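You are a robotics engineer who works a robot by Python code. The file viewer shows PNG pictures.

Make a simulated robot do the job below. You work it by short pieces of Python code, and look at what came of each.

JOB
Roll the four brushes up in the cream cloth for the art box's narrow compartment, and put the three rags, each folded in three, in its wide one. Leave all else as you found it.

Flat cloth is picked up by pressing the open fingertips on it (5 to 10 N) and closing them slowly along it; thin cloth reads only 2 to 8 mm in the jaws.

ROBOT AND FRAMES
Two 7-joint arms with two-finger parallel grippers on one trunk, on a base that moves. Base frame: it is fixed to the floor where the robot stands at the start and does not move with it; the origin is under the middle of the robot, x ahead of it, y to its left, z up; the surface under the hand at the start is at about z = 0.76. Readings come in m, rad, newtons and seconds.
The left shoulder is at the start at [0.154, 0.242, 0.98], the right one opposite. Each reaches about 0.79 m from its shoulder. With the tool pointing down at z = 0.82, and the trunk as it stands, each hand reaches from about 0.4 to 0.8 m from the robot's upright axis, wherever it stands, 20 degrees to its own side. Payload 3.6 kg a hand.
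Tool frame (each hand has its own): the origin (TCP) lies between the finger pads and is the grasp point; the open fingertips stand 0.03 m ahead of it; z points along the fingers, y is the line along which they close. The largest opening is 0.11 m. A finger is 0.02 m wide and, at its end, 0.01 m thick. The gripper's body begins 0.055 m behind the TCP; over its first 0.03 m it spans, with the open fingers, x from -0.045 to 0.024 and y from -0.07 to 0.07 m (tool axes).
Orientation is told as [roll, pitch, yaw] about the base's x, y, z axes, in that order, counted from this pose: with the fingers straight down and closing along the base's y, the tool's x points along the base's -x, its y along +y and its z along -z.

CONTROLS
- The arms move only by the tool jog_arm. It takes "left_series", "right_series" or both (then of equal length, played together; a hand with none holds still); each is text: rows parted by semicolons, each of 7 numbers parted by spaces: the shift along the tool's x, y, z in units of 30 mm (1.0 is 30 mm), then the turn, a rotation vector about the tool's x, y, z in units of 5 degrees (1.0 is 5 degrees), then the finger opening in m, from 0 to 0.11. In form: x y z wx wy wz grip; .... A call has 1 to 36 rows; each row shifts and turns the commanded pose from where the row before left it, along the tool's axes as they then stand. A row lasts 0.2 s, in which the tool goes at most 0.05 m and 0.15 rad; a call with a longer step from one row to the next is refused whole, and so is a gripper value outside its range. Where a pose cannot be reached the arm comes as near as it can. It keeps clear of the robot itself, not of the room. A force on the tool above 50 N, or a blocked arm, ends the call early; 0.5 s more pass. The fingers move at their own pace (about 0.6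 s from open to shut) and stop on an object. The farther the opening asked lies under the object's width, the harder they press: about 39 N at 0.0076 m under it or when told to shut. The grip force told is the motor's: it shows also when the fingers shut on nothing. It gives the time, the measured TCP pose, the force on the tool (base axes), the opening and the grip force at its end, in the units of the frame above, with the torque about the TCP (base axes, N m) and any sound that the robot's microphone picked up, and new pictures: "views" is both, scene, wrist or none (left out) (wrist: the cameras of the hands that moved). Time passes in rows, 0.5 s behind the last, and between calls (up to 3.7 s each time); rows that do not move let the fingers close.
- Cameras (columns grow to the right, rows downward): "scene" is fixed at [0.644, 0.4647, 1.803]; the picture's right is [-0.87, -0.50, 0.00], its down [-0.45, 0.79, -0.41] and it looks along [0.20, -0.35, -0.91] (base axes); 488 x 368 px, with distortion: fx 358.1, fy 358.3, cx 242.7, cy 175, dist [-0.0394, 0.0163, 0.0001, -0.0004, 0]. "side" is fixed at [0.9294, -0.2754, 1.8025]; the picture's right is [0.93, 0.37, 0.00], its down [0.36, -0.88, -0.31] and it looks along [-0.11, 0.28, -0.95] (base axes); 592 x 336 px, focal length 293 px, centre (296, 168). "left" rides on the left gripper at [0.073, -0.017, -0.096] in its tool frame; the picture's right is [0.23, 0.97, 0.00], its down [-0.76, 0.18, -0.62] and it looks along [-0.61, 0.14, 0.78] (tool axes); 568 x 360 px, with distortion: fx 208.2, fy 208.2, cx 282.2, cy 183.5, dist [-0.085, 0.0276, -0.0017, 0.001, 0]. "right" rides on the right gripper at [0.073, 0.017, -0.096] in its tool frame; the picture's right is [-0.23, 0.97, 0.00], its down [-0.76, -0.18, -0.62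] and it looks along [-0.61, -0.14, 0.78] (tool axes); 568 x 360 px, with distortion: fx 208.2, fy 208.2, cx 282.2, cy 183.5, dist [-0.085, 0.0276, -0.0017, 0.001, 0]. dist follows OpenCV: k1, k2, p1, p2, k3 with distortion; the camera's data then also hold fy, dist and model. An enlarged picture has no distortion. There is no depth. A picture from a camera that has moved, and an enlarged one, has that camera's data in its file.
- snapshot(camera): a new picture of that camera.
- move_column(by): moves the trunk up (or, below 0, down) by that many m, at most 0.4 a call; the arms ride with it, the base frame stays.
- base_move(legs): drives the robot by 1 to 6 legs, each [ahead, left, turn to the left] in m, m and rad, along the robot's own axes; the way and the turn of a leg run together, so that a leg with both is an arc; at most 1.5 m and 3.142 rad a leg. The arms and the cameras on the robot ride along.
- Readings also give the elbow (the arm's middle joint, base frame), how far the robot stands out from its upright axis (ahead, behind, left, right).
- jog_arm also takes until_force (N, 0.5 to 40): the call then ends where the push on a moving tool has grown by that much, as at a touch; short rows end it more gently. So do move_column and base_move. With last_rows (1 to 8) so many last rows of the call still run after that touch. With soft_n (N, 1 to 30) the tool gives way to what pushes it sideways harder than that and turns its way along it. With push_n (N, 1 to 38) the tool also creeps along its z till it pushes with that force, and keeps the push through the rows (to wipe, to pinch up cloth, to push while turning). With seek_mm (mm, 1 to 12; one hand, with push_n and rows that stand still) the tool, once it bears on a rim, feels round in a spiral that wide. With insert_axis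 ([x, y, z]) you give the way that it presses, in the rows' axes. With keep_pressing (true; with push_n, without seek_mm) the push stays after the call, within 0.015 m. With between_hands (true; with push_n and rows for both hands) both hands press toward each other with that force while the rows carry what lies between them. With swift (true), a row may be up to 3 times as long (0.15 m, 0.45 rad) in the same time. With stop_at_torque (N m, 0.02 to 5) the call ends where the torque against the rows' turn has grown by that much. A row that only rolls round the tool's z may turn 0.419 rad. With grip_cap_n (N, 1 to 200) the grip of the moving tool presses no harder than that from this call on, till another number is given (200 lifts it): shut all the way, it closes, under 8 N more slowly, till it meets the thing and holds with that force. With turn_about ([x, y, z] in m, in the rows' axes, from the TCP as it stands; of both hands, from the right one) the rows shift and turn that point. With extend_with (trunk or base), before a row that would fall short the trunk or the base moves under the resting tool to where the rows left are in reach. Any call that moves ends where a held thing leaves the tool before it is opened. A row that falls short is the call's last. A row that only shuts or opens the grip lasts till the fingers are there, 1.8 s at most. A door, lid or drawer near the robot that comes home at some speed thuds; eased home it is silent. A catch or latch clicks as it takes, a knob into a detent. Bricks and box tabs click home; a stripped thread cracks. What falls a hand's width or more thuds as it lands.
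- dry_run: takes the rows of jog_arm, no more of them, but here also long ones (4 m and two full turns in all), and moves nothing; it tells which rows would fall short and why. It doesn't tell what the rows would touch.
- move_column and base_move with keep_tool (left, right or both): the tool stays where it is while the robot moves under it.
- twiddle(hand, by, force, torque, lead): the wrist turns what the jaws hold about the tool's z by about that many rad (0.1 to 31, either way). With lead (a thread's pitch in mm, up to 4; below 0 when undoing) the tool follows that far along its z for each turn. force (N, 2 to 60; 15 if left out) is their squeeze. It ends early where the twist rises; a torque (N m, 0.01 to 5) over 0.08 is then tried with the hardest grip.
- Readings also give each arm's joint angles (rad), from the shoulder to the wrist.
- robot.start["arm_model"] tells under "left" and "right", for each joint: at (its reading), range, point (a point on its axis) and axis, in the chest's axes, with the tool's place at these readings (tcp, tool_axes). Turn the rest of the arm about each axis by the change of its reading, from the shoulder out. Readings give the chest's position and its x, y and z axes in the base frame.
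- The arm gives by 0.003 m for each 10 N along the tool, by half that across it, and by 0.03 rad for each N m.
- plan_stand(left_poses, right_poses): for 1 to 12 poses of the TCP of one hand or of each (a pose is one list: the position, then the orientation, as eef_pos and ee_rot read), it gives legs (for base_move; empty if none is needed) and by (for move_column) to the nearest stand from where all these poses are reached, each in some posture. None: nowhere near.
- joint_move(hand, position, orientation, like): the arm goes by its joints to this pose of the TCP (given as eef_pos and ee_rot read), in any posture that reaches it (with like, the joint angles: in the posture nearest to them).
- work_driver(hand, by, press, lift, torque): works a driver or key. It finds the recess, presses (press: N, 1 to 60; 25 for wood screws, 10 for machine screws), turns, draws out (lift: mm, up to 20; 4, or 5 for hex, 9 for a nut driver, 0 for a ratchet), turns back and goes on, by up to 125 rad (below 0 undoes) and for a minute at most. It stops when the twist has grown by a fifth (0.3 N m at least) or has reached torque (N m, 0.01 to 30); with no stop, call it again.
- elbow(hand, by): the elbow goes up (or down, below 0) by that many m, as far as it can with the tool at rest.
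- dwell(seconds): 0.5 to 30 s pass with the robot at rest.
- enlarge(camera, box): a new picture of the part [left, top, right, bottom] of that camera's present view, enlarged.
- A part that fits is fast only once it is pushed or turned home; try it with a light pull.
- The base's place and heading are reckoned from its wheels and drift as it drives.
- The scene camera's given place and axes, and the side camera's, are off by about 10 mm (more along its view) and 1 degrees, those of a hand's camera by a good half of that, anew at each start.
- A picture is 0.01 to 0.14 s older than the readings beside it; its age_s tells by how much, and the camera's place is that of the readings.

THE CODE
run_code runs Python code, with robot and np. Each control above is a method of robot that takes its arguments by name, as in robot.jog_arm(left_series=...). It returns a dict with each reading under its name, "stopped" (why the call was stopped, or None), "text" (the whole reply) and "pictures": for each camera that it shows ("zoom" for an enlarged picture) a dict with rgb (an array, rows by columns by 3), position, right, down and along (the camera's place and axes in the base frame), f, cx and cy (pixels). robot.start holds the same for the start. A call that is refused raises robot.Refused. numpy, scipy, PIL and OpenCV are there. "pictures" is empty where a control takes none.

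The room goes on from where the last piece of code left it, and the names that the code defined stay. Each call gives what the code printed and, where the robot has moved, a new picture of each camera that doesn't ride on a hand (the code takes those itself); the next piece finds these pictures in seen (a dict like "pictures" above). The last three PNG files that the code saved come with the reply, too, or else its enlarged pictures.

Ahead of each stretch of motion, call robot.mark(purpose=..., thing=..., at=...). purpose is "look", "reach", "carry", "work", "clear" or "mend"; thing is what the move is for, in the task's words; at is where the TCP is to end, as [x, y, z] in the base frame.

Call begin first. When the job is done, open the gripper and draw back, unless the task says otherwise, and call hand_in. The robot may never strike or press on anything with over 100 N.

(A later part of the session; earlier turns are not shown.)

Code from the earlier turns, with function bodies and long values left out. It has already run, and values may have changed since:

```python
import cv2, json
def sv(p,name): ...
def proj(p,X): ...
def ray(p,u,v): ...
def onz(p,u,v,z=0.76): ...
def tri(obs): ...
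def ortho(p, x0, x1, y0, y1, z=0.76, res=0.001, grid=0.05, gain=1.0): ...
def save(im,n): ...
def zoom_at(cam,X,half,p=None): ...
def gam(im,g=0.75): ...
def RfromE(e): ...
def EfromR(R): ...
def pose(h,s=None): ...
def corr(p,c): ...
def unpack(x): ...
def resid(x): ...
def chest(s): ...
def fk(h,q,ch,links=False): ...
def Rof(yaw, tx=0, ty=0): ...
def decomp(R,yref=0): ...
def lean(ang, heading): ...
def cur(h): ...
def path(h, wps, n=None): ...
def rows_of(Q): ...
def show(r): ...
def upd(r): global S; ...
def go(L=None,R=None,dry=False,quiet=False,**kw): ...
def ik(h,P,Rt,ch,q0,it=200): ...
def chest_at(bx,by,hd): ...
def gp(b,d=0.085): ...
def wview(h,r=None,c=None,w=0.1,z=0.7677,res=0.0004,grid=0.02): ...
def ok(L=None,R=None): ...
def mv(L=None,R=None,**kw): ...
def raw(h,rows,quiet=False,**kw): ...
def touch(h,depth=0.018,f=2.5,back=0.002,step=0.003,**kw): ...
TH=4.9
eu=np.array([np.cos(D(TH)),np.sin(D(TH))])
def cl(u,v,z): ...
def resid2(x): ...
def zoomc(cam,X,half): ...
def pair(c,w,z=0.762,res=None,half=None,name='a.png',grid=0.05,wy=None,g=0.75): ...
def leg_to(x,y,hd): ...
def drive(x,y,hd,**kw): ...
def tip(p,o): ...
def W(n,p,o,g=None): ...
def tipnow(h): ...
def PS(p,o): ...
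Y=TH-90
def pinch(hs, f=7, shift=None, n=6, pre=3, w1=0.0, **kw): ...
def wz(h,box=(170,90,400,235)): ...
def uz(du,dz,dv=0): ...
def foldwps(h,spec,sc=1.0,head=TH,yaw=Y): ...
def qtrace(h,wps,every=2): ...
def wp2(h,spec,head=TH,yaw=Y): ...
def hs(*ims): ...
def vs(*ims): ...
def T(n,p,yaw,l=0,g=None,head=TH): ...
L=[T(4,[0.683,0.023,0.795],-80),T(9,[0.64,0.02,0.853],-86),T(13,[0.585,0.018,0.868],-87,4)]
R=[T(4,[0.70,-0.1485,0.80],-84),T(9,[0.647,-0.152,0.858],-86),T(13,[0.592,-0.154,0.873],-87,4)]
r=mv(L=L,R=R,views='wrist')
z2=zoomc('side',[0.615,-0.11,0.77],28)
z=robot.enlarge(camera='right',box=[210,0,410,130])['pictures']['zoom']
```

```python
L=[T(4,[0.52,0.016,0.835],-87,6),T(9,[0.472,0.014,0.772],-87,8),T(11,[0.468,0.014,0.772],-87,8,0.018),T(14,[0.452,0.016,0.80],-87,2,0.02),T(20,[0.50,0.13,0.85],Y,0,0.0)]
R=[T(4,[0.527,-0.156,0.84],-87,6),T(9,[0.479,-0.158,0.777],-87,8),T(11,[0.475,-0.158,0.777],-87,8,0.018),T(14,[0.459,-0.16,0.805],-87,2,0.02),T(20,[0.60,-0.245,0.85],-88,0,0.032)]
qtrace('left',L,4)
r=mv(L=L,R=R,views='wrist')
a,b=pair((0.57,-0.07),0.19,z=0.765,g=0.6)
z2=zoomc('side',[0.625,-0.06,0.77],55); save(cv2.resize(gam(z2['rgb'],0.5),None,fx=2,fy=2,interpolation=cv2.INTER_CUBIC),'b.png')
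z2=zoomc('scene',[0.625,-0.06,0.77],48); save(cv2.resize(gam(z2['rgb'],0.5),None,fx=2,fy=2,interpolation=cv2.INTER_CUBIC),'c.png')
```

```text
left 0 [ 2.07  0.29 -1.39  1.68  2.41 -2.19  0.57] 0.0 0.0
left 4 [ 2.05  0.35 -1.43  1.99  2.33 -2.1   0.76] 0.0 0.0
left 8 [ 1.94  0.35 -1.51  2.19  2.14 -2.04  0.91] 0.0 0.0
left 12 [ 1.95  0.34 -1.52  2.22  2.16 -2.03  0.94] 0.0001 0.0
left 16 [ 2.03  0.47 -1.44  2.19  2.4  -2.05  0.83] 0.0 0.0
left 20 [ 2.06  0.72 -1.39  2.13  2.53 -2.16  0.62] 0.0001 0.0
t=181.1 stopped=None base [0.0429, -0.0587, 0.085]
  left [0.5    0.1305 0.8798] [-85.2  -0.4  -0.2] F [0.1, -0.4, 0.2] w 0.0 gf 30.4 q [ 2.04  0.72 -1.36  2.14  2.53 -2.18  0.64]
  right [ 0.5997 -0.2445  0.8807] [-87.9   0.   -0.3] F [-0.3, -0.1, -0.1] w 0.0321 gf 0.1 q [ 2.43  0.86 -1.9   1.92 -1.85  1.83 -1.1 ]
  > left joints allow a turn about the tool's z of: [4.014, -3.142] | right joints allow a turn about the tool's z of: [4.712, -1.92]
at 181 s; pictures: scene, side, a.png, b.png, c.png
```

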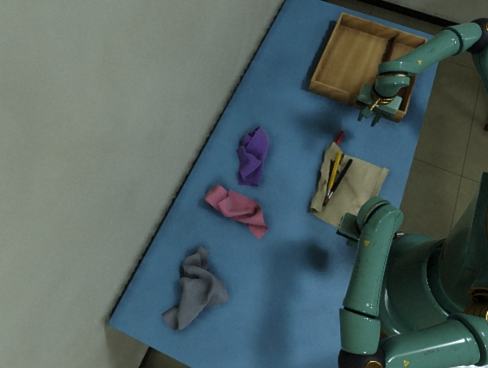

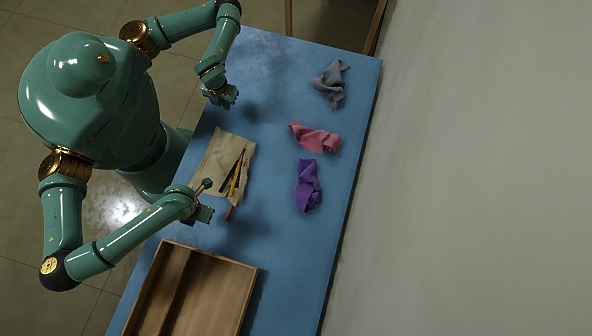

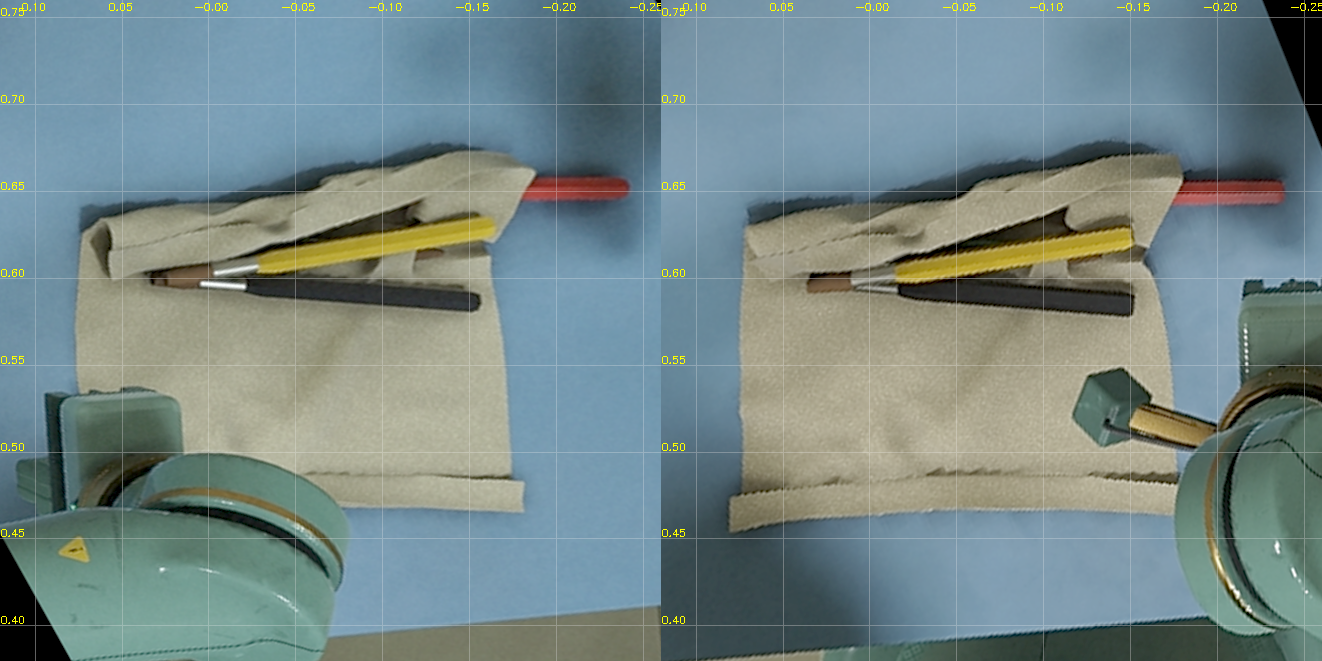

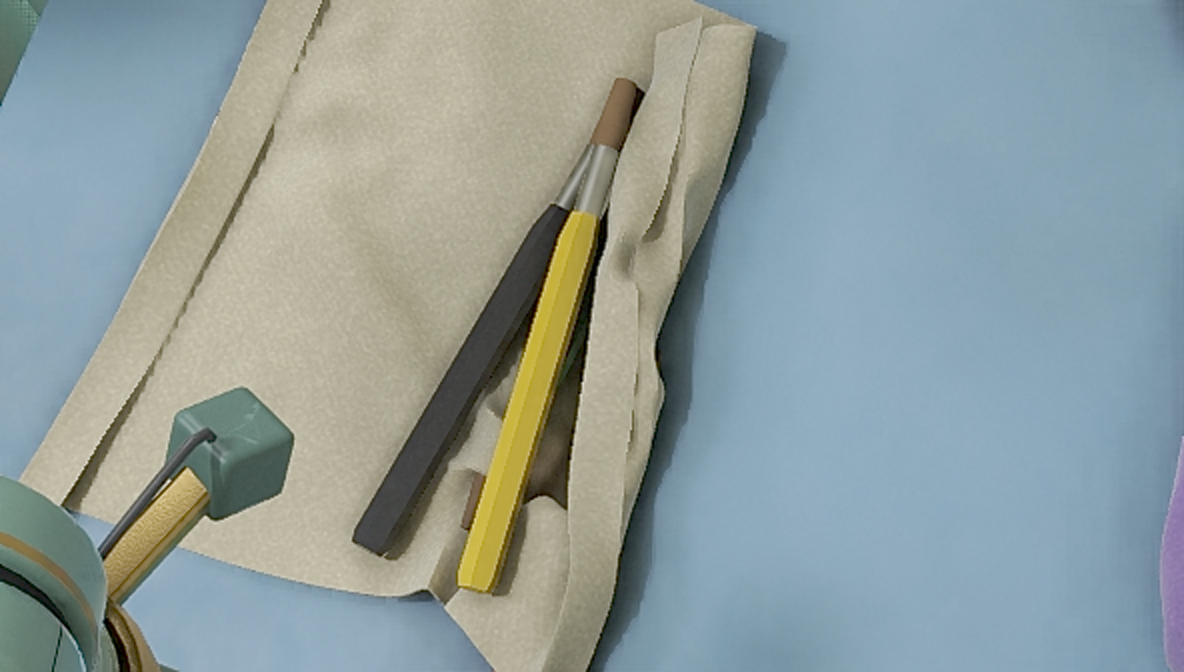

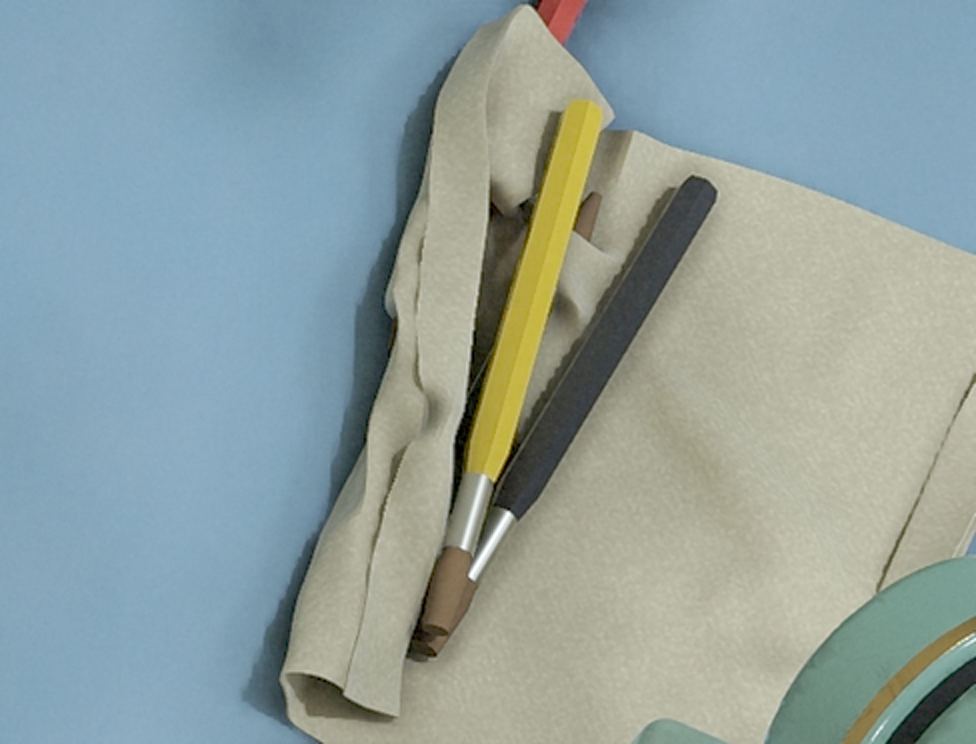

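```python
robot.mark(purpose='mend',thing='yellow brush',at=[0.62,-0.085,0.806])
r=mv(L=[(6,[0.56,0.17,0.87],Y,0.022)],R=[(7,[0.62,-0.095,0.85],-81.7,0.024),(10,[0.6195,-0.08,0.826])],views='wrist')
b,pb=wview('right',r,z=0.781,w=0.09); save(hs(b,gam(pb['rgb'])),'b.png')
```

```text
t=183.5 stopped=None base [0.0429, -0.0587, 0.085]
  left [0.56   0.1694 0.8702] [-85.2   0.2   0.1] F [0.2, -0.1, 0.2] w 0.0203 gf 0.1 q [ 1.98  0.74 -1.35  1.92  2.48 -2.25  0.43]
  right [ 0.6199 -0.0794  0.8252] [-81.7  -0.2   0.1] F [-0.1, -0.2, -0.3] w 0.024 gf 0.1 q [ 2.22  0.37 -1.82  1.63 -1.85  1.7  -0.93]
  > left joints allow a turn about the tool's z of: [3.84, -3.316] | right joints allow a turn about the tool's z of: [4.363, -2.094]
at 183 s; pictures: scene, side, b.png
```

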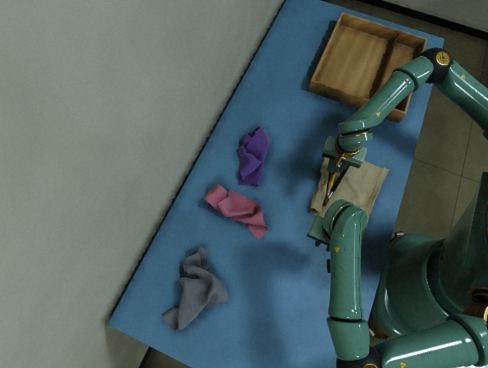

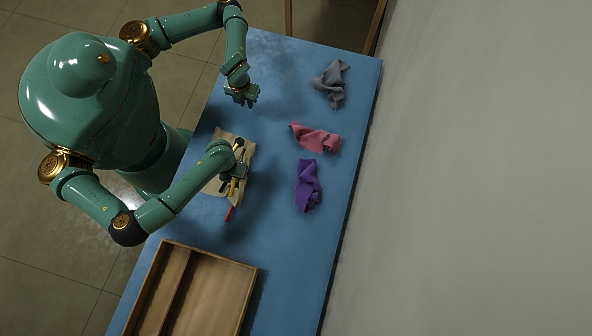

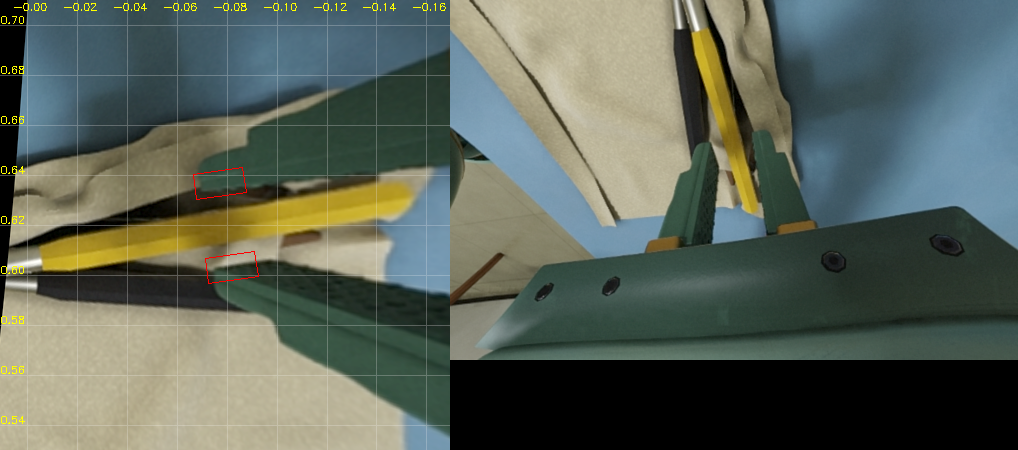

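```python
mv(R=[(3,[0.6245,-0.116,0.818],-81.7,0.02),(6,[0.6245,-0.116,0.8068])])
r=raw('right',[[0,0,0,0,0,0,w] for w in (0.008,0.008)])
r=mv(R=[(4,[0.62,-0.115,0.83],-82),(9,[0.566,-0.10,0.822],-89.5),(12,[0.564,-0.10,0.806])],views='wrist')
b,pb=wview('right',r,z=0.77,w=0.09); save(hs(b,gam(pb['rgb'])),'b.png')
a,b=pair((0.59,-0.07),0.17,z=0.765,g=0.6)
```

```text
t=184.9 stopped=None base [0.0429, -0.0587, 0.085]
  left [0.56   0.1694 0.8702] [-85.2   0.2   0.1] F [0.2, -0.2, 0.1] w 0.0203 gf 0.0 q [ 1.98  0.74 -1.35  1.92  2.48 -2.25  0.43]
  right [ 0.6243 -0.1167  0.8058] [-81.6   0.    0. ] F [0.1, 0.0, 0.1] w 0.0211 gf 0.0 q [ 2.19  0.47 -1.85  1.7  -1.88  1.66 -0.96]
  > right joints allow a turn about the tool's z of: [4.363, -2.094]
t=186.0 stopped=None base [0.0429, -0.0587, 0.085]
  left [0.56   0.1695 0.8701] [-85.2   0.2   0.1] F [0.4, -0.3, 0.0] w 0.0203 gf 0.1 q [ 1.98  0.74 -1.35  1.92  2.48 -2.25  0.43]
  right [ 0.6246 -0.1161  0.8069] [-81.7  -0.    0.2] F [0.1, -0.1, 0.0] w 0.0127 gf 23.2 q [ 2.19  0.47 -1.84  1.69 -1.87  1.66 -0.96]
  > right joints allow a turn about the tool's z of: [4.363, -2.094]
t=188.9 stopped=None base [0.0429, -0.0587, 0.085]
  left [0.56   0.1694 0.8702] [-85.2   0.2   0.1] F [0.5, -0.1, 0.2] w 0.0203 gf 0.2 q [ 1.98  0.74 -1.35  1.92  2.48 -2.25  0.43]
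  right [ 0.564  -0.1004  0.8057] [-89.5   0.3  -0.2] F [0.0, -0.4, -0.2] w 0.0127 gf 23.1 q [ 2.18  0.48 -1.8   1.92 -1.92  1.66 -0.6 ]
  > right joints allow a turn about the tool's z of: [4.189, -2.443]
at 189 s; pictures: scene, side, b.png, a.png
```

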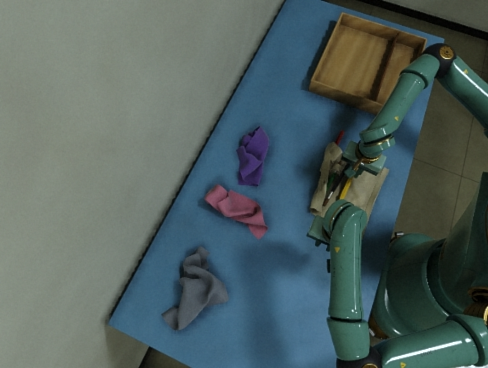

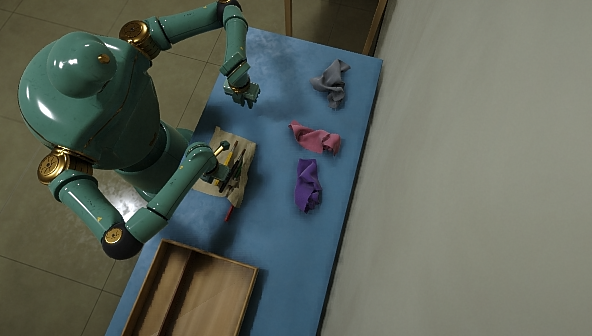

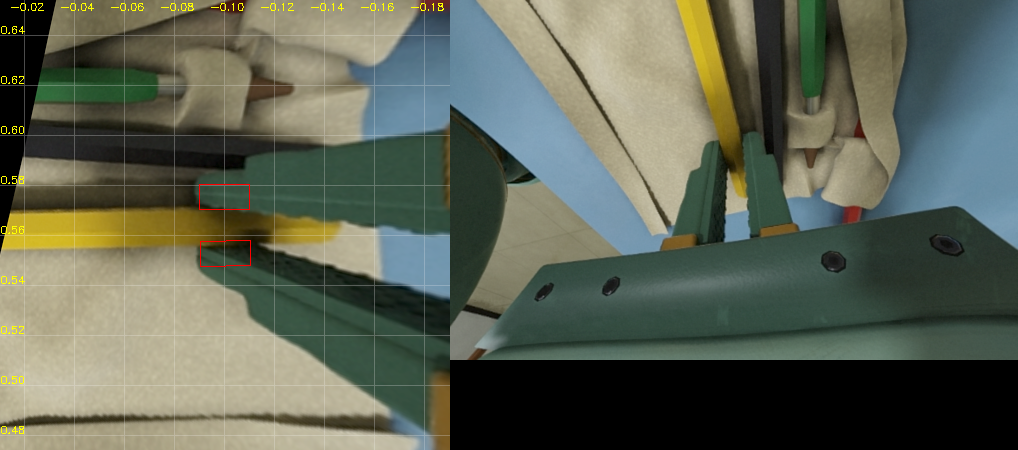

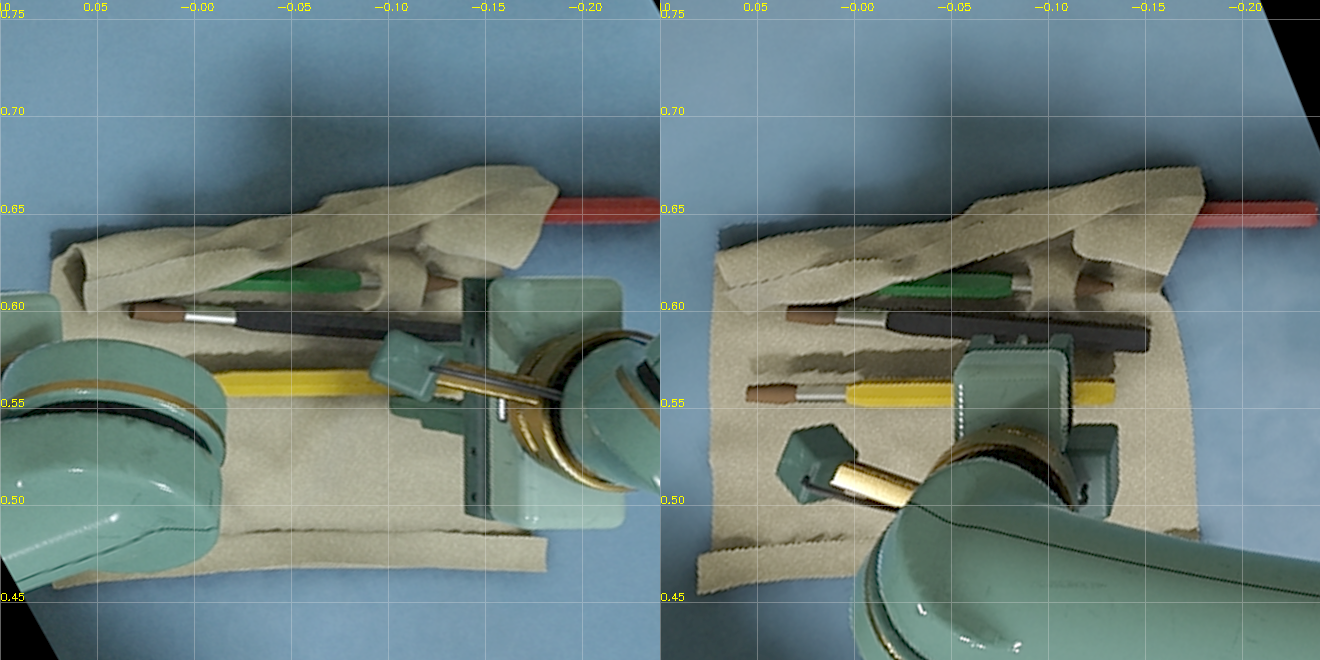

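```python
mv(R=[(3,[0.564,-0.106,0.799])])
r=touch('right',depth=0.012,f=2.0,back=0.001)
p=pose('right')[0]
robot.mark(purpose='mend',thing='green brush',at=[0.617,-0.06,0.79])
oR=(-89,*lean(28,90)); oL=(-89,*lean(15,-90))
R=[(2,p,None,0.02),(3,p),(6,p+[0,-0.005,0.035]),W(13,[0.607,-0.156,0.79],oR,0.0)]
r=mv(R=R)
L=[W(9,[0.615,-0.04,0.82],oL,0.02),W(13,[0.616,-0.06,0.79],oL)]
r=mv(L=L,views='both')
a,pa=wview('left',c=tipnow('left')[:2],z=0.764,w=0.07,res=0.0003); b,pb=wview('right',c=tipnow('right')[:2],z=0.766,w=0.07,res=0.0003); save(hs(a,b),'b.png')
```

```text
t=189.9 stopped=None base [0.0429, -0.0587, 0.085]
  left [0.56   0.1694 0.8701] [-85.2   0.2   0.1] F [0.5, -0.1, 0.1] w 0.0203 gf 0.1 q [ 1.98  0.74 -1.35  1.92  2.48 -2.25  0.43]
  right [ 0.5643 -0.1066  0.7982] [-89.5   0.3  -0.1] F [-0.1, -0.3, -0.1] w 0.0127 gf 23.4 q [ 2.17  0.5  -1.81  1.93 -1.93  1.65 -0.6 ]
  > right joints allow a turn about the tool's z of: [4.189, -2.443]
t=191.5 stopped=None base [0.0429, -0.0587, 0.085]
  left [0.56   0.1694 0.8702] [-85.2   0.2   0.1] F [0.4, -0.2, 0.2] w 0.0203 gf 0.1 q [ 1.98  0.74 -1.35  1.92  2.48 -2.25  0.43]
  right [ 0.564  -0.1064  0.7932] [-89.5   0.3  -0.2] F [0.1, -0.1, -0.2] w 0.0127 gf 23.1 q [ 2.16  0.5  -1.81  1.93 -1.94  1.64 -0.59]
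  > right joints allow a turn about the tool's z of: [4.189, -2.443] | a touch in row 4; it went on from row 5
t=194.6 stopped=None base [0.0429, -0.0587, 0.085]
  left [0.56   0.1694 0.8702] [-85.2   0.2   0.1] F [0.2, -0.2, 0.2] w 0.0203 gf 0.1 q [ 1.98  0.74 -1.35  1.92  2.48 -2.25  0.43]
  right [ 0.6073 -0.1696  0.8181] [-88.8  27.7   0.1] F [0.1, -0.3, -0.2] w 0.0 gf 29.8 q [ 1.99  0.92 -1.61  1.93 -1.68  1.34 -0.94]
  > right joints allow a turn about the tool's z of: [4.014, -1.92]
t=197.5 stopped=None base [0.0429, -0.0587, 0.085]
  left [ 0.616  -0.0518  0.8186] [-89.1 -14.8  -0.1] F [0.0, -0.2, -0.1] w 0.0203 gf 0.1 q [ 1.76  0.16 -1.24  1.48  2.08 -1.96  0.28]
  right [ 0.6067 -0.17    0.8174] [-88.8  27.6   0.1] F [0.1, -0.3, -0.4] w 0.0 gf 30.0 q [ 1.99  0.93 -1.61  1.93 -1.69  1.34 -0.94]
  > left joints allow a turn about the tool's z of: [3.665, -3.491]
at 198 s; pictures: scene, side, b.png
```

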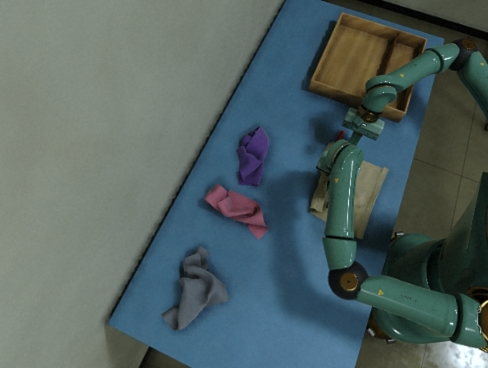

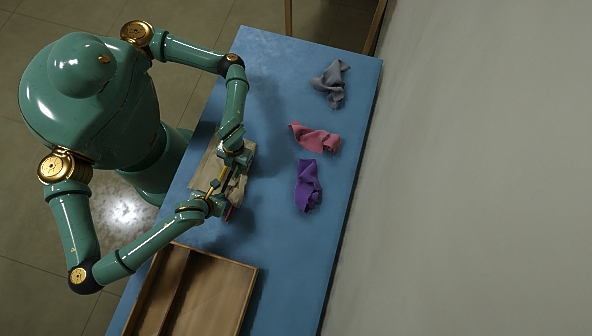

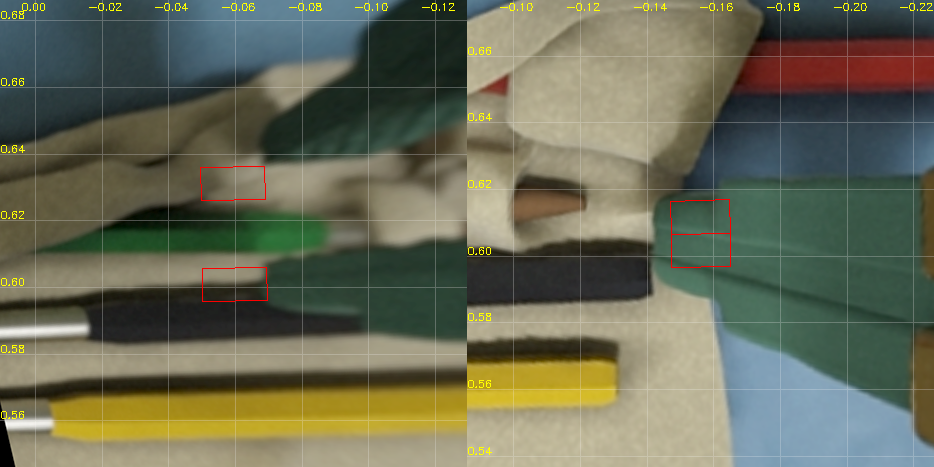

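```python
oR=(-89,*lean(30,90)); oL=(-89,*lean(20,-90))
R=[W(4,[0.616,-0.144,0.780],oR),W(7,[0.616,-0.144,0.770],oR)]
L=[W(3,[0.604,-0.066,0.785],oL,0.018),W(5,[0.605,-0.066,0.7765],oL),W(8,[0.6155,-0.066,0.776],oL),W(11,[0.6148,-0.066,0.767],oL)]
r=mv(L=L,R=R)
r=touch('left',depth=0.008,f=2.0,back=0.0015,step=0.002)
r=raw('right',[[0,0,0,0,0,0,0]]*6,push_n=6,keep_pressing=True)
print(tipnow('left'),tipnow('right'))
save(hs(wz('left'),wz('right')),'b.png')
```

```text
t=200.0 stopped=None base [0.0429, -0.0587, 0.085]
  left [ 0.6144 -0.0566  0.7953] [-89.  -20.    0.2] F [0.5, -0.1, -0.2] w 0.0173 gf 0.0 q [ 1.64  0.18 -1.18  1.51  1.98 -1.88  0.21]
  right [ 0.6166 -0.1584  0.7961] [-88.8  30.1   0. ] F [0.0, -0.3, 0.0] w 0.0 gf 29.6 q [ 1.92  0.9  -1.6   1.88 -1.68  1.26 -0.95]
  > left joints allow a turn about the tool's z of: [3.491, -3.491] | right joints allow a turn about the tool's z of: [4.014, -1.92]
t=201.7 stopped=stopped in row 5 (left hand): the force on the tool changed by as much as was asked; the commanded pose now lies on the row's line, as far along as the tool got base [0.0429, -0.0587, 0.085]
  left [ 0.6141 -0.0568  0.7904] [-89.  -20.    0.2] F [0.4, -0.2, 0.1] w 0.0173 gf 0.1 q [ 1.63  0.18 -1.18  1.51  1.97 -1.88  0.2 ]
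  right [ 0.6165 -0.1583  0.7961] [-88.8  30.1   0. ] F [0.1, -0.3, -0.2] w 0.0 gf 30.5 q [ 1.92  0.9  -1.6   1.88 -1.68  1.26 -0.95]
  > left joints allow a turn about the tool's z of: [3.491, -3.665] | stopped in row 5 (left hand): the force on the tool changed by as much as was asked; the commanded pose now lies on the row's line, as far along as the tool got
t=203.1 stopped=None base [0.0429, -0.0587, 0.085]
  left [ 0.6137 -0.0569  0.7905] [-89.  -20.    0.2] F [0.4, -0.2, 0.2] w 0.0173 gf 0.1 q [ 1.63  0.18 -1.18  1.51  1.96 -1.88  0.2 ]
  right [ 0.6169 -0.1564  0.7945] [-88.8  30.1  -0.2] F [-0.6, -1.8, 6.2] w 0.0 gf 30.2 q [ 1.92  0.89 -1.6   1.88 -1.68  1.25 -0.94]
  > right joints allow a turn about the tool's z of: [4.014, -1.92]
[ 0.6136 -0.0672  0.7623] [ 0.617  -0.1414  0.7685]
at 204 s; pictures: scene, side, b.png
```

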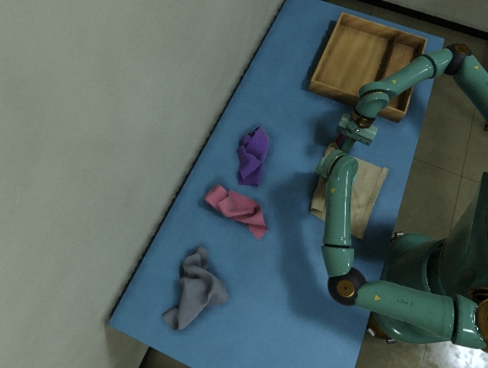

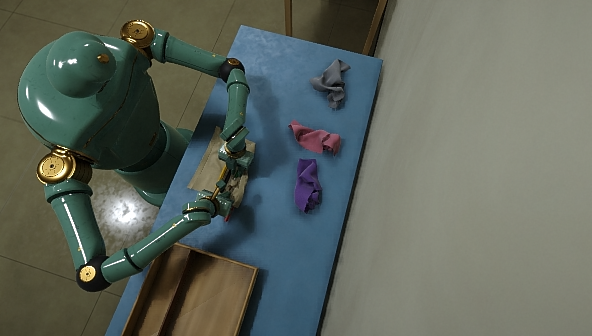

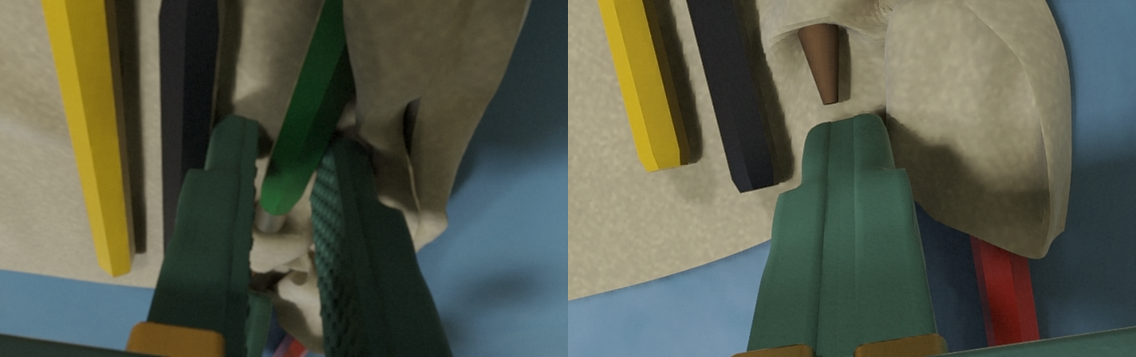

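```python
r=raw('left',[[0,0,0,0,0,0,w] for w in (0.008,0.008)])
p=pose('left')[0]
r=mv(L=[(10,p+[-0.002,0.05,0.002])],views='wrist')
save(hs(wz('left'),wz('right',(170,50,400,195))),'b.png')
a,b=pair((0.59,-0.05),0.17,z=0.765,g=0.6)
```

```text
t=205.1 stopped=None base [0.0429, -0.0587, 0.085]
  left [ 0.6137 -0.0563  0.7903] [-89.  -20.    0.2] F [0.2, -0.7, 1.3] w 0.0127 gf 22.7 q [ 1.63  0.18 -1.18  1.51  1.97 -1.88  0.2 ]
  right [ 0.6169 -0.1564  0.7945] [-88.8  30.1  -0.2] F [-0.3, -1.5, 5.5] w 0.0 gf 30.7 q [ 1.92  0.89 -1.6   1.88 -1.68  1.25 -0.94]
  > left joints allow a turn about the tool's z of: [3.491, -3.665]
t=207.3 stopped=None base [0.0429, -0.0587, 0.085]
  left [ 0.6121 -0.0068  0.7921] [-89.  -20.1   0.2] F [0.3, -0.4, -0.3] w 0.0127 gf 22.4 q [ 1.62  0.32 -1.16  1.61  2.02 -1.89  0.17]
  right [ 0.617  -0.156   0.7945] [-88.7  30.2  -0.1] F [-0.2, -1.4, 5.8] w 0.0 gf 30.0 q [ 1.92  0.89 -1.6   1.88 -1.68  1.25 -0.94]
  > left joints allow a turn about the tool's z of: [3.491, -3.665]
at 207 s; pictures: scene, side, b.png, a.png
```

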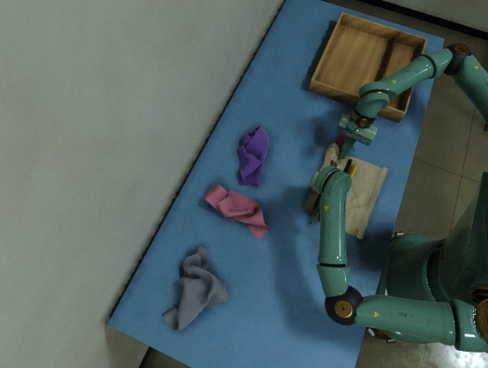

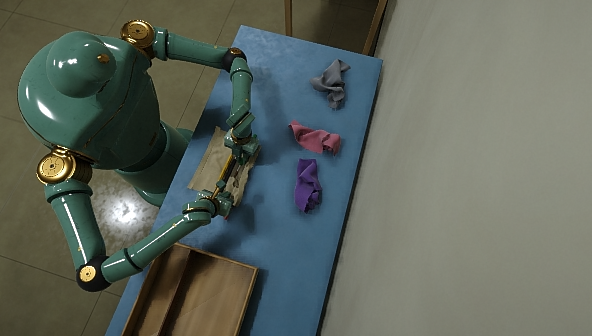

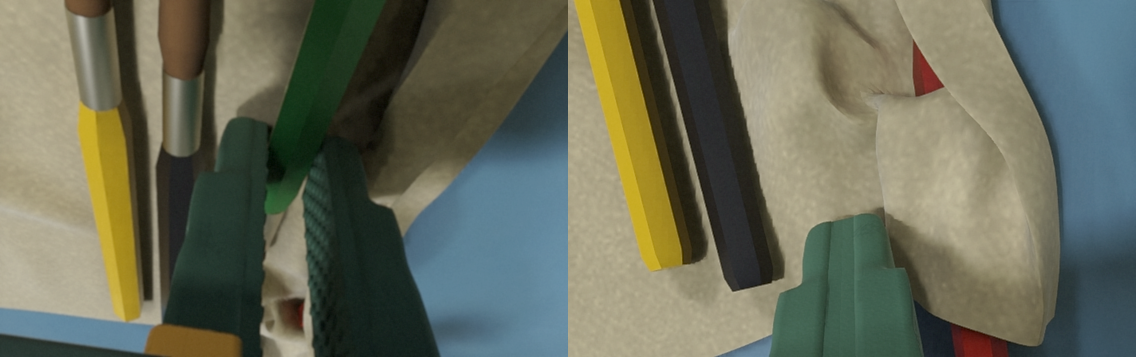

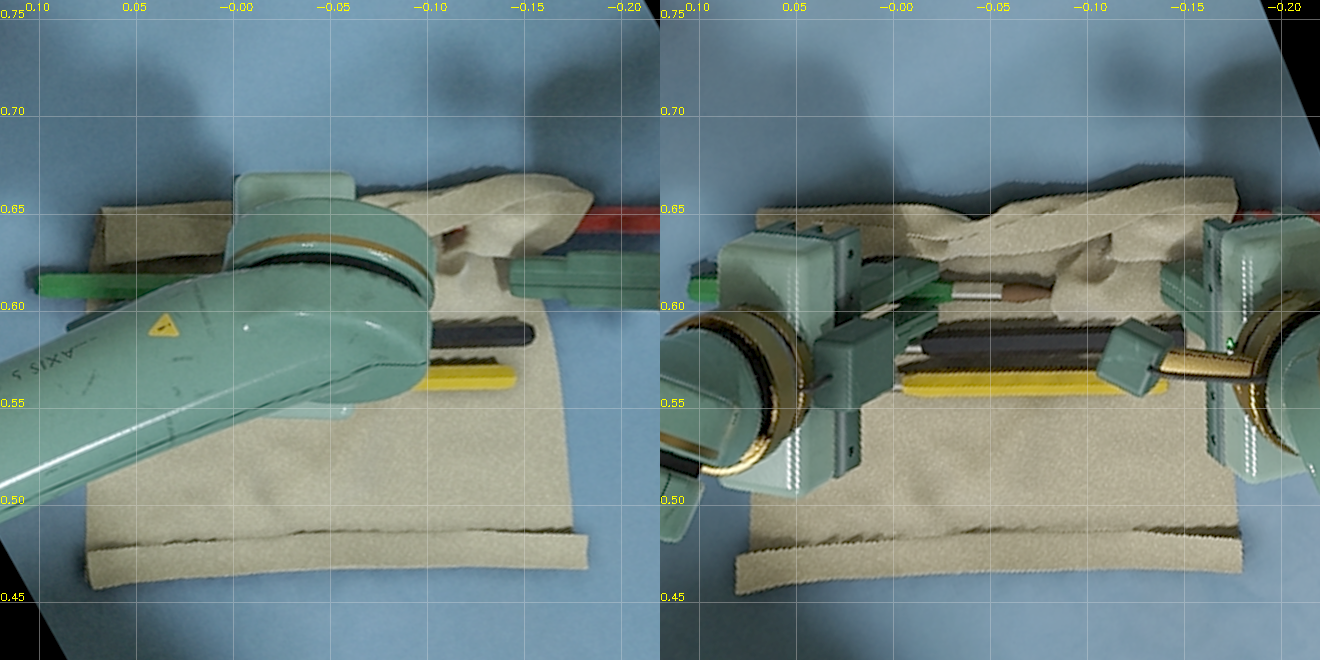

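```python
tl=tipnow('left'); tr=tipnow('right')
R=[W(3,tr+[0,-0.012,0.03],oR),(11,[0.653,-0.23,0.83],-88.6,0.03)]
L=[W(4,tl+[-0.002,0.004,0.03],oL),W(12,[0.5755,-0.074,0.792],(-89.5,*lean(20,-90))),W(15,[0.5755,-0.076,0.782],(-89.5,*lean(20,-90)))]
r=mv(L=L,R=R,views='wrist')
a,pa=wview('left',c=tipnow('left')[:2],z=0.766,w=0.07,res=0.0003); b,pb=wview('right',c=tipnow('right')[:2],z=0.768,w=0.07,res=0.0003); save(hs(a,b),'b.png')
a,b=pair((0.59,-0.05),0.17,z=0.775,g=0.6)
```

```text
t=210.7 stopped=None base [0.0429, -0.0587, 0.085]
  left [ 0.5758 -0.0651  0.8096] [-89.3 -20.1   0. ] F [0.4, 0.1, 0.1] w 0.0127 gf 22.9 q [ 1.68  0.21 -1.23  1.68  2.01 -1.86  0.34]
  right [ 0.6529 -0.2306  0.8277] [-88.7  -0.2   0.1] F [0.0, 0.1, -0.4] w 0.0289 gf 0.1 q [ 2.23  0.74 -1.85  1.7  -1.93  1.76 -1.14]
  > left joints allow a turn about the tool's z of: [3.665, -3.491] | right joints allow a turn about the tool's z of: [4.538, -1.92]
at 211 s; pictures: scene, side, b.png, a.png
```

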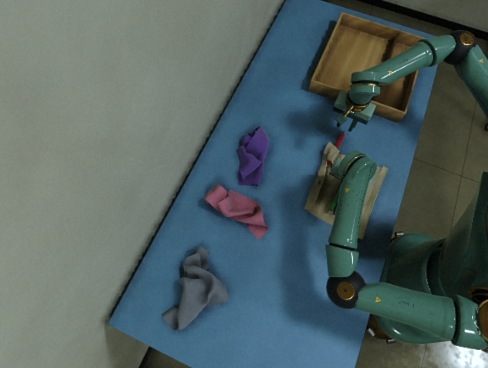

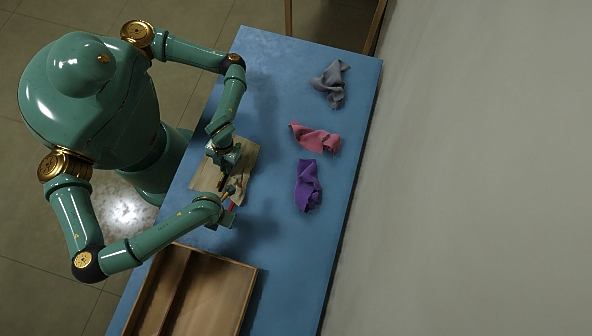

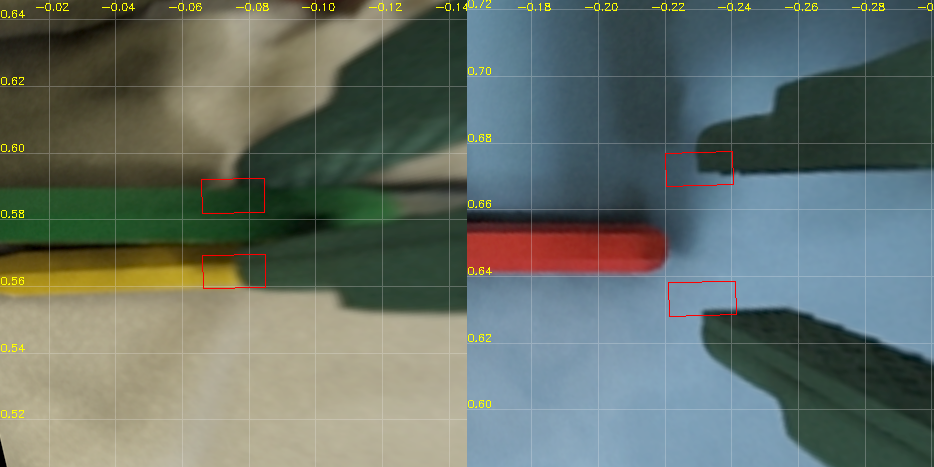

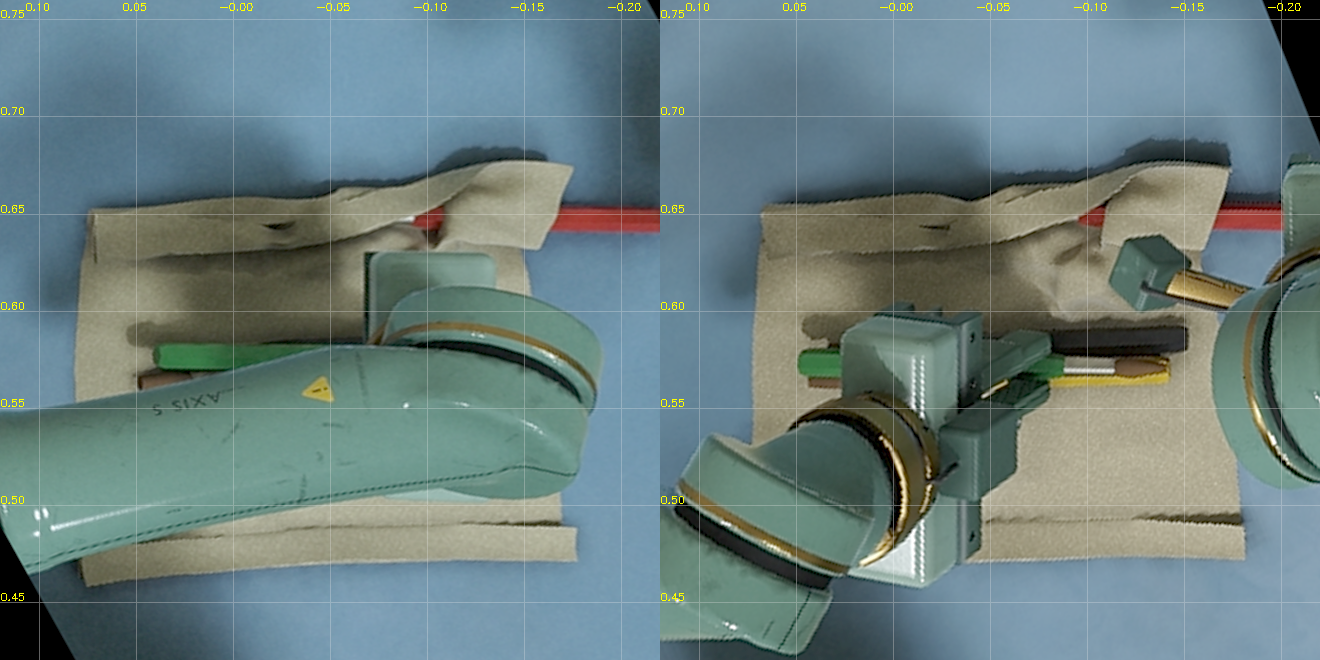

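```python
r=touch('left',depth=0.012,f=1.8,back=0.001,step=0.002)
tl=tipnow('left'); oL=(-89.5,*lean(20,-90)); oL2=(-89.5,*lean(8,-90))
robot.mark(purpose='mend',thing='red brush',at=[0.647,-0.214,0.794])
L=[W(2,tl,oL,0.021),W(3,tl,oL),W(6,tl+[0.003,0.006,0.022],oL),W(10,[0.613,-0.035,0.785],oL2,0.0),W(14,[0.613,-0.035,0.7625],oL2)]
R=[(6,[0.649,-0.218,0.825]),(14,[0.6465,-0.213,0.7945],-89.5)]
r=mv(L=L,R=R)
r=raw('right',[[0,0,0,0,0,0,w] for w in (0.018,0.006,0.006)])
r=raw('left',[[0,0,0,0,0,0,0]]*6,push_n=7,keep_pressing=True)
p=pose('right')[0]
r=mv(R=[(14,p+[0.001,-0.085,0.001])],views='wrist')
save(hs(wz('left'),gam(r['pictures']['right']['rgb'])),'b.png')
a,b=pair((0.62,-0.12),0.2,z=0.768,g=0.6)
```

```text
t=212.8 stopped=None base [0.0429, -0.0587, 0.085]
  left [ 0.5763 -0.0654  0.8028] [-89.4 -20.    0.1] F [0.4, -0.4, 0.2] w 0.0127 gf 23.1 q [ 1.65  0.21 -1.22  1.68  1.99 -1.87  0.34]
  right [ 0.6528 -0.2306  0.8276] [-88.7  -0.2   0.1] F [-0.1, 0.0, -0.5] w 0.0289 gf 0.2 q [ 2.23  0.74 -1.85  1.7  -1.93  1.76 -1.14]
  > left joints allow a turn about the tool's z of: [3.665, -3.491] | a touch in row 6; it went on from row 7
t=216.4 stopped=None base [0.0429, -0.0587, 0.085]
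  left [ 0.6127 -0.0302  0.7925] [-89.5  -8.1  -0.1] F [0.5, -0.2, 0.1] w 0.0 gf 30.6 q [ 1.75  0.18 -1.32  1.5   2.07 -2.01  0.3 ]
  right [ 0.6464 -0.2123  0.7948] [-89.2   0.   -0.2] F [-0.1, -0.2, 0.0] w 0.0289 gf 0.1 q [ 2.15  0.72 -1.84  1.73 -1.96  1.69 -1.03]
  > left joints allow a turn about the tool's z of: [3.665, -3.491] | right joints allow a turn about the tool's z of: [4.538, -1.92]
t=217.6 stopped=None base [0.0429, -0.0587, 0.085]
  left [ 0.6126 -0.0303  0.7927] [-89.5  -8.1  -0.1] F [0.5, -0.4, 0.0] w 0.0 gf 30.7 q [ 1.75  0.18 -1.32  1.5   2.07 -2.01  0.3 ]
  right [ 0.6459 -0.213   0.7946] [-89.6   0.    0. ] F [0.2, 0.0, -0.2] w 0.0122 gf 29.7 q [ 2.15  0.72 -1.84  1.73 -1.96  1.69 -1.03]
  > right joints allow a turn about the tool's z of: [4.538, -1.92]
t=219.0 stopped=None base [0.0429, -0.0587, 0.085]
  left [ 0.6126 -0.0312  0.789 ] [-89.5  -8.   -0.2] F [1.0, 1.2, 6.5] w 0.0 gf 30.4 q [ 1.74  0.18 -1.32  1.5   2.06 -2.    0.3 ]
  right [ 0.6456 -0.213   0.7947] [-89.6   0.    0. ] F [0.3, 0.2, 0.0] w 0.0122 gf 29.4 q [ 2.15  0.72 -1.84  1.73 -1.96  1.69 -1.03]
  > left joints allow a turn about the tool's z of: [3.665, -3.491]
t=222.4 stopped=None base [0.0429, -0.0587, 0.085]
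  left [ 0.6127 -0.0321  0.7893] [-89.6  -8.2  -0.2] F [1.1, -1.0, 8.1] w 0.0 gf 29.9 q [ 1.74  0.18 -1.32  1.5   2.06 -2.    0.3 ]
  right [ 0.6468 -0.298   0.7956] [-89.6   0.1  -0.1] F [-0.1, -0.2, -0.1] w 0.0111 gf 26.2 q [ 2.19  0.92 -1.89  1.75 -1.97  1.7  -1.22]
  > right joints allow a turn about the tool's z of: [4.712, -1.745]
at 222 s; pictures: scene, side, b.png, a.png
```

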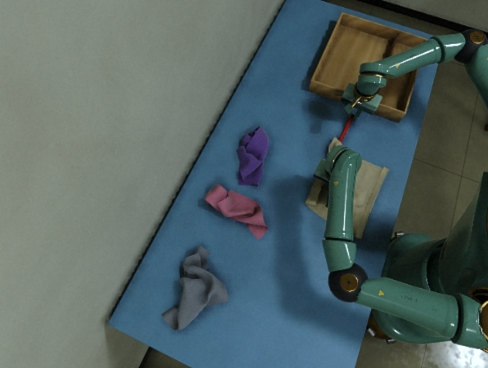

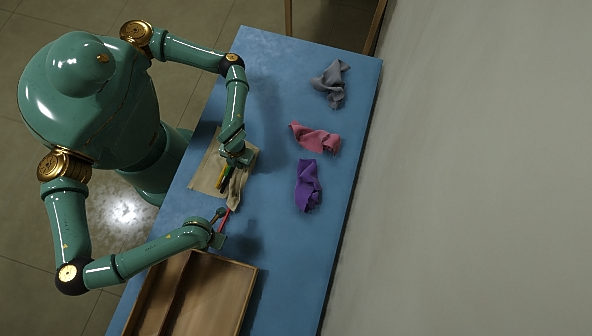

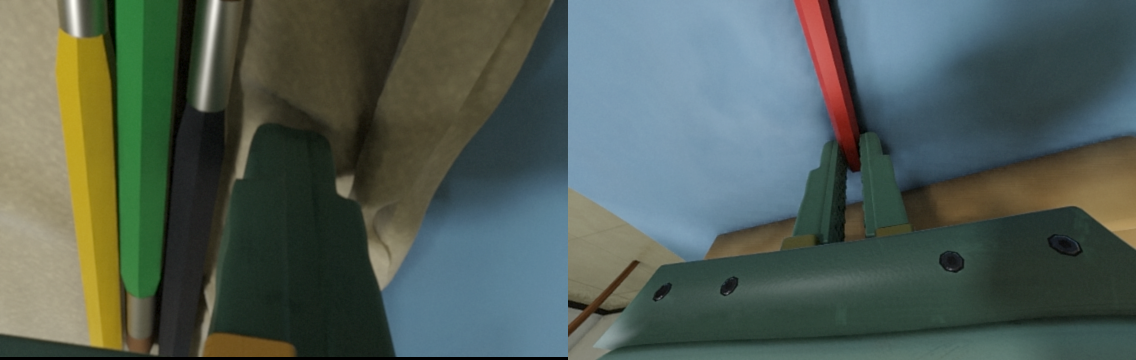

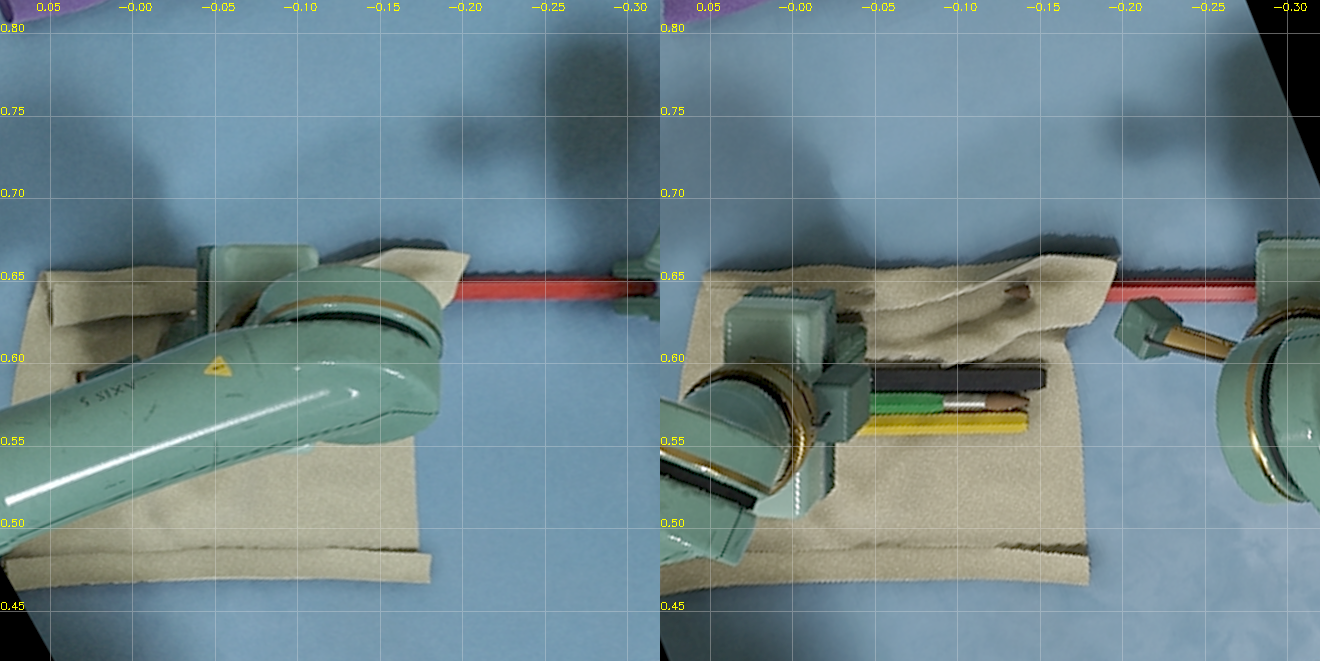

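```python
p=pose('right')[0]
r=mv(R=[(6,p+[0,-0.029,0.001])],views='wrist')
z2=zoomc('side',[0.635,-0.14,0.77],32); save(cv2.resize(gam(z2['rgb'],0.55),None,fx=2,fy=2,interpolation=cv2.INTER_CUBIC),'b.png')
```

```text
t=224.1 stopped=None base [0.0429, -0.0587, 0.085]
  left [ 0.6126 -0.032   0.7893] [-89.5  -8.2  -0.2] F [1.1, -1.2, 7.9] w 0.0 gf 30.4 q [ 1.74  0.18 -1.32  1.5   2.06 -2.    0.3 ]
  right [ 0.6469 -0.3264  0.7968] [-89.6   0.1  -0.1] F [0.0, -0.1, -0.3] w 0.0111 gf 25.2 q [ 2.2   0.98 -1.91  1.74 -1.98  1.71 -1.29]
  > right joints allow a turn about the tool's z of: [4.712, -1.745]
at 224 s; pictures: scene, side, b.png
```

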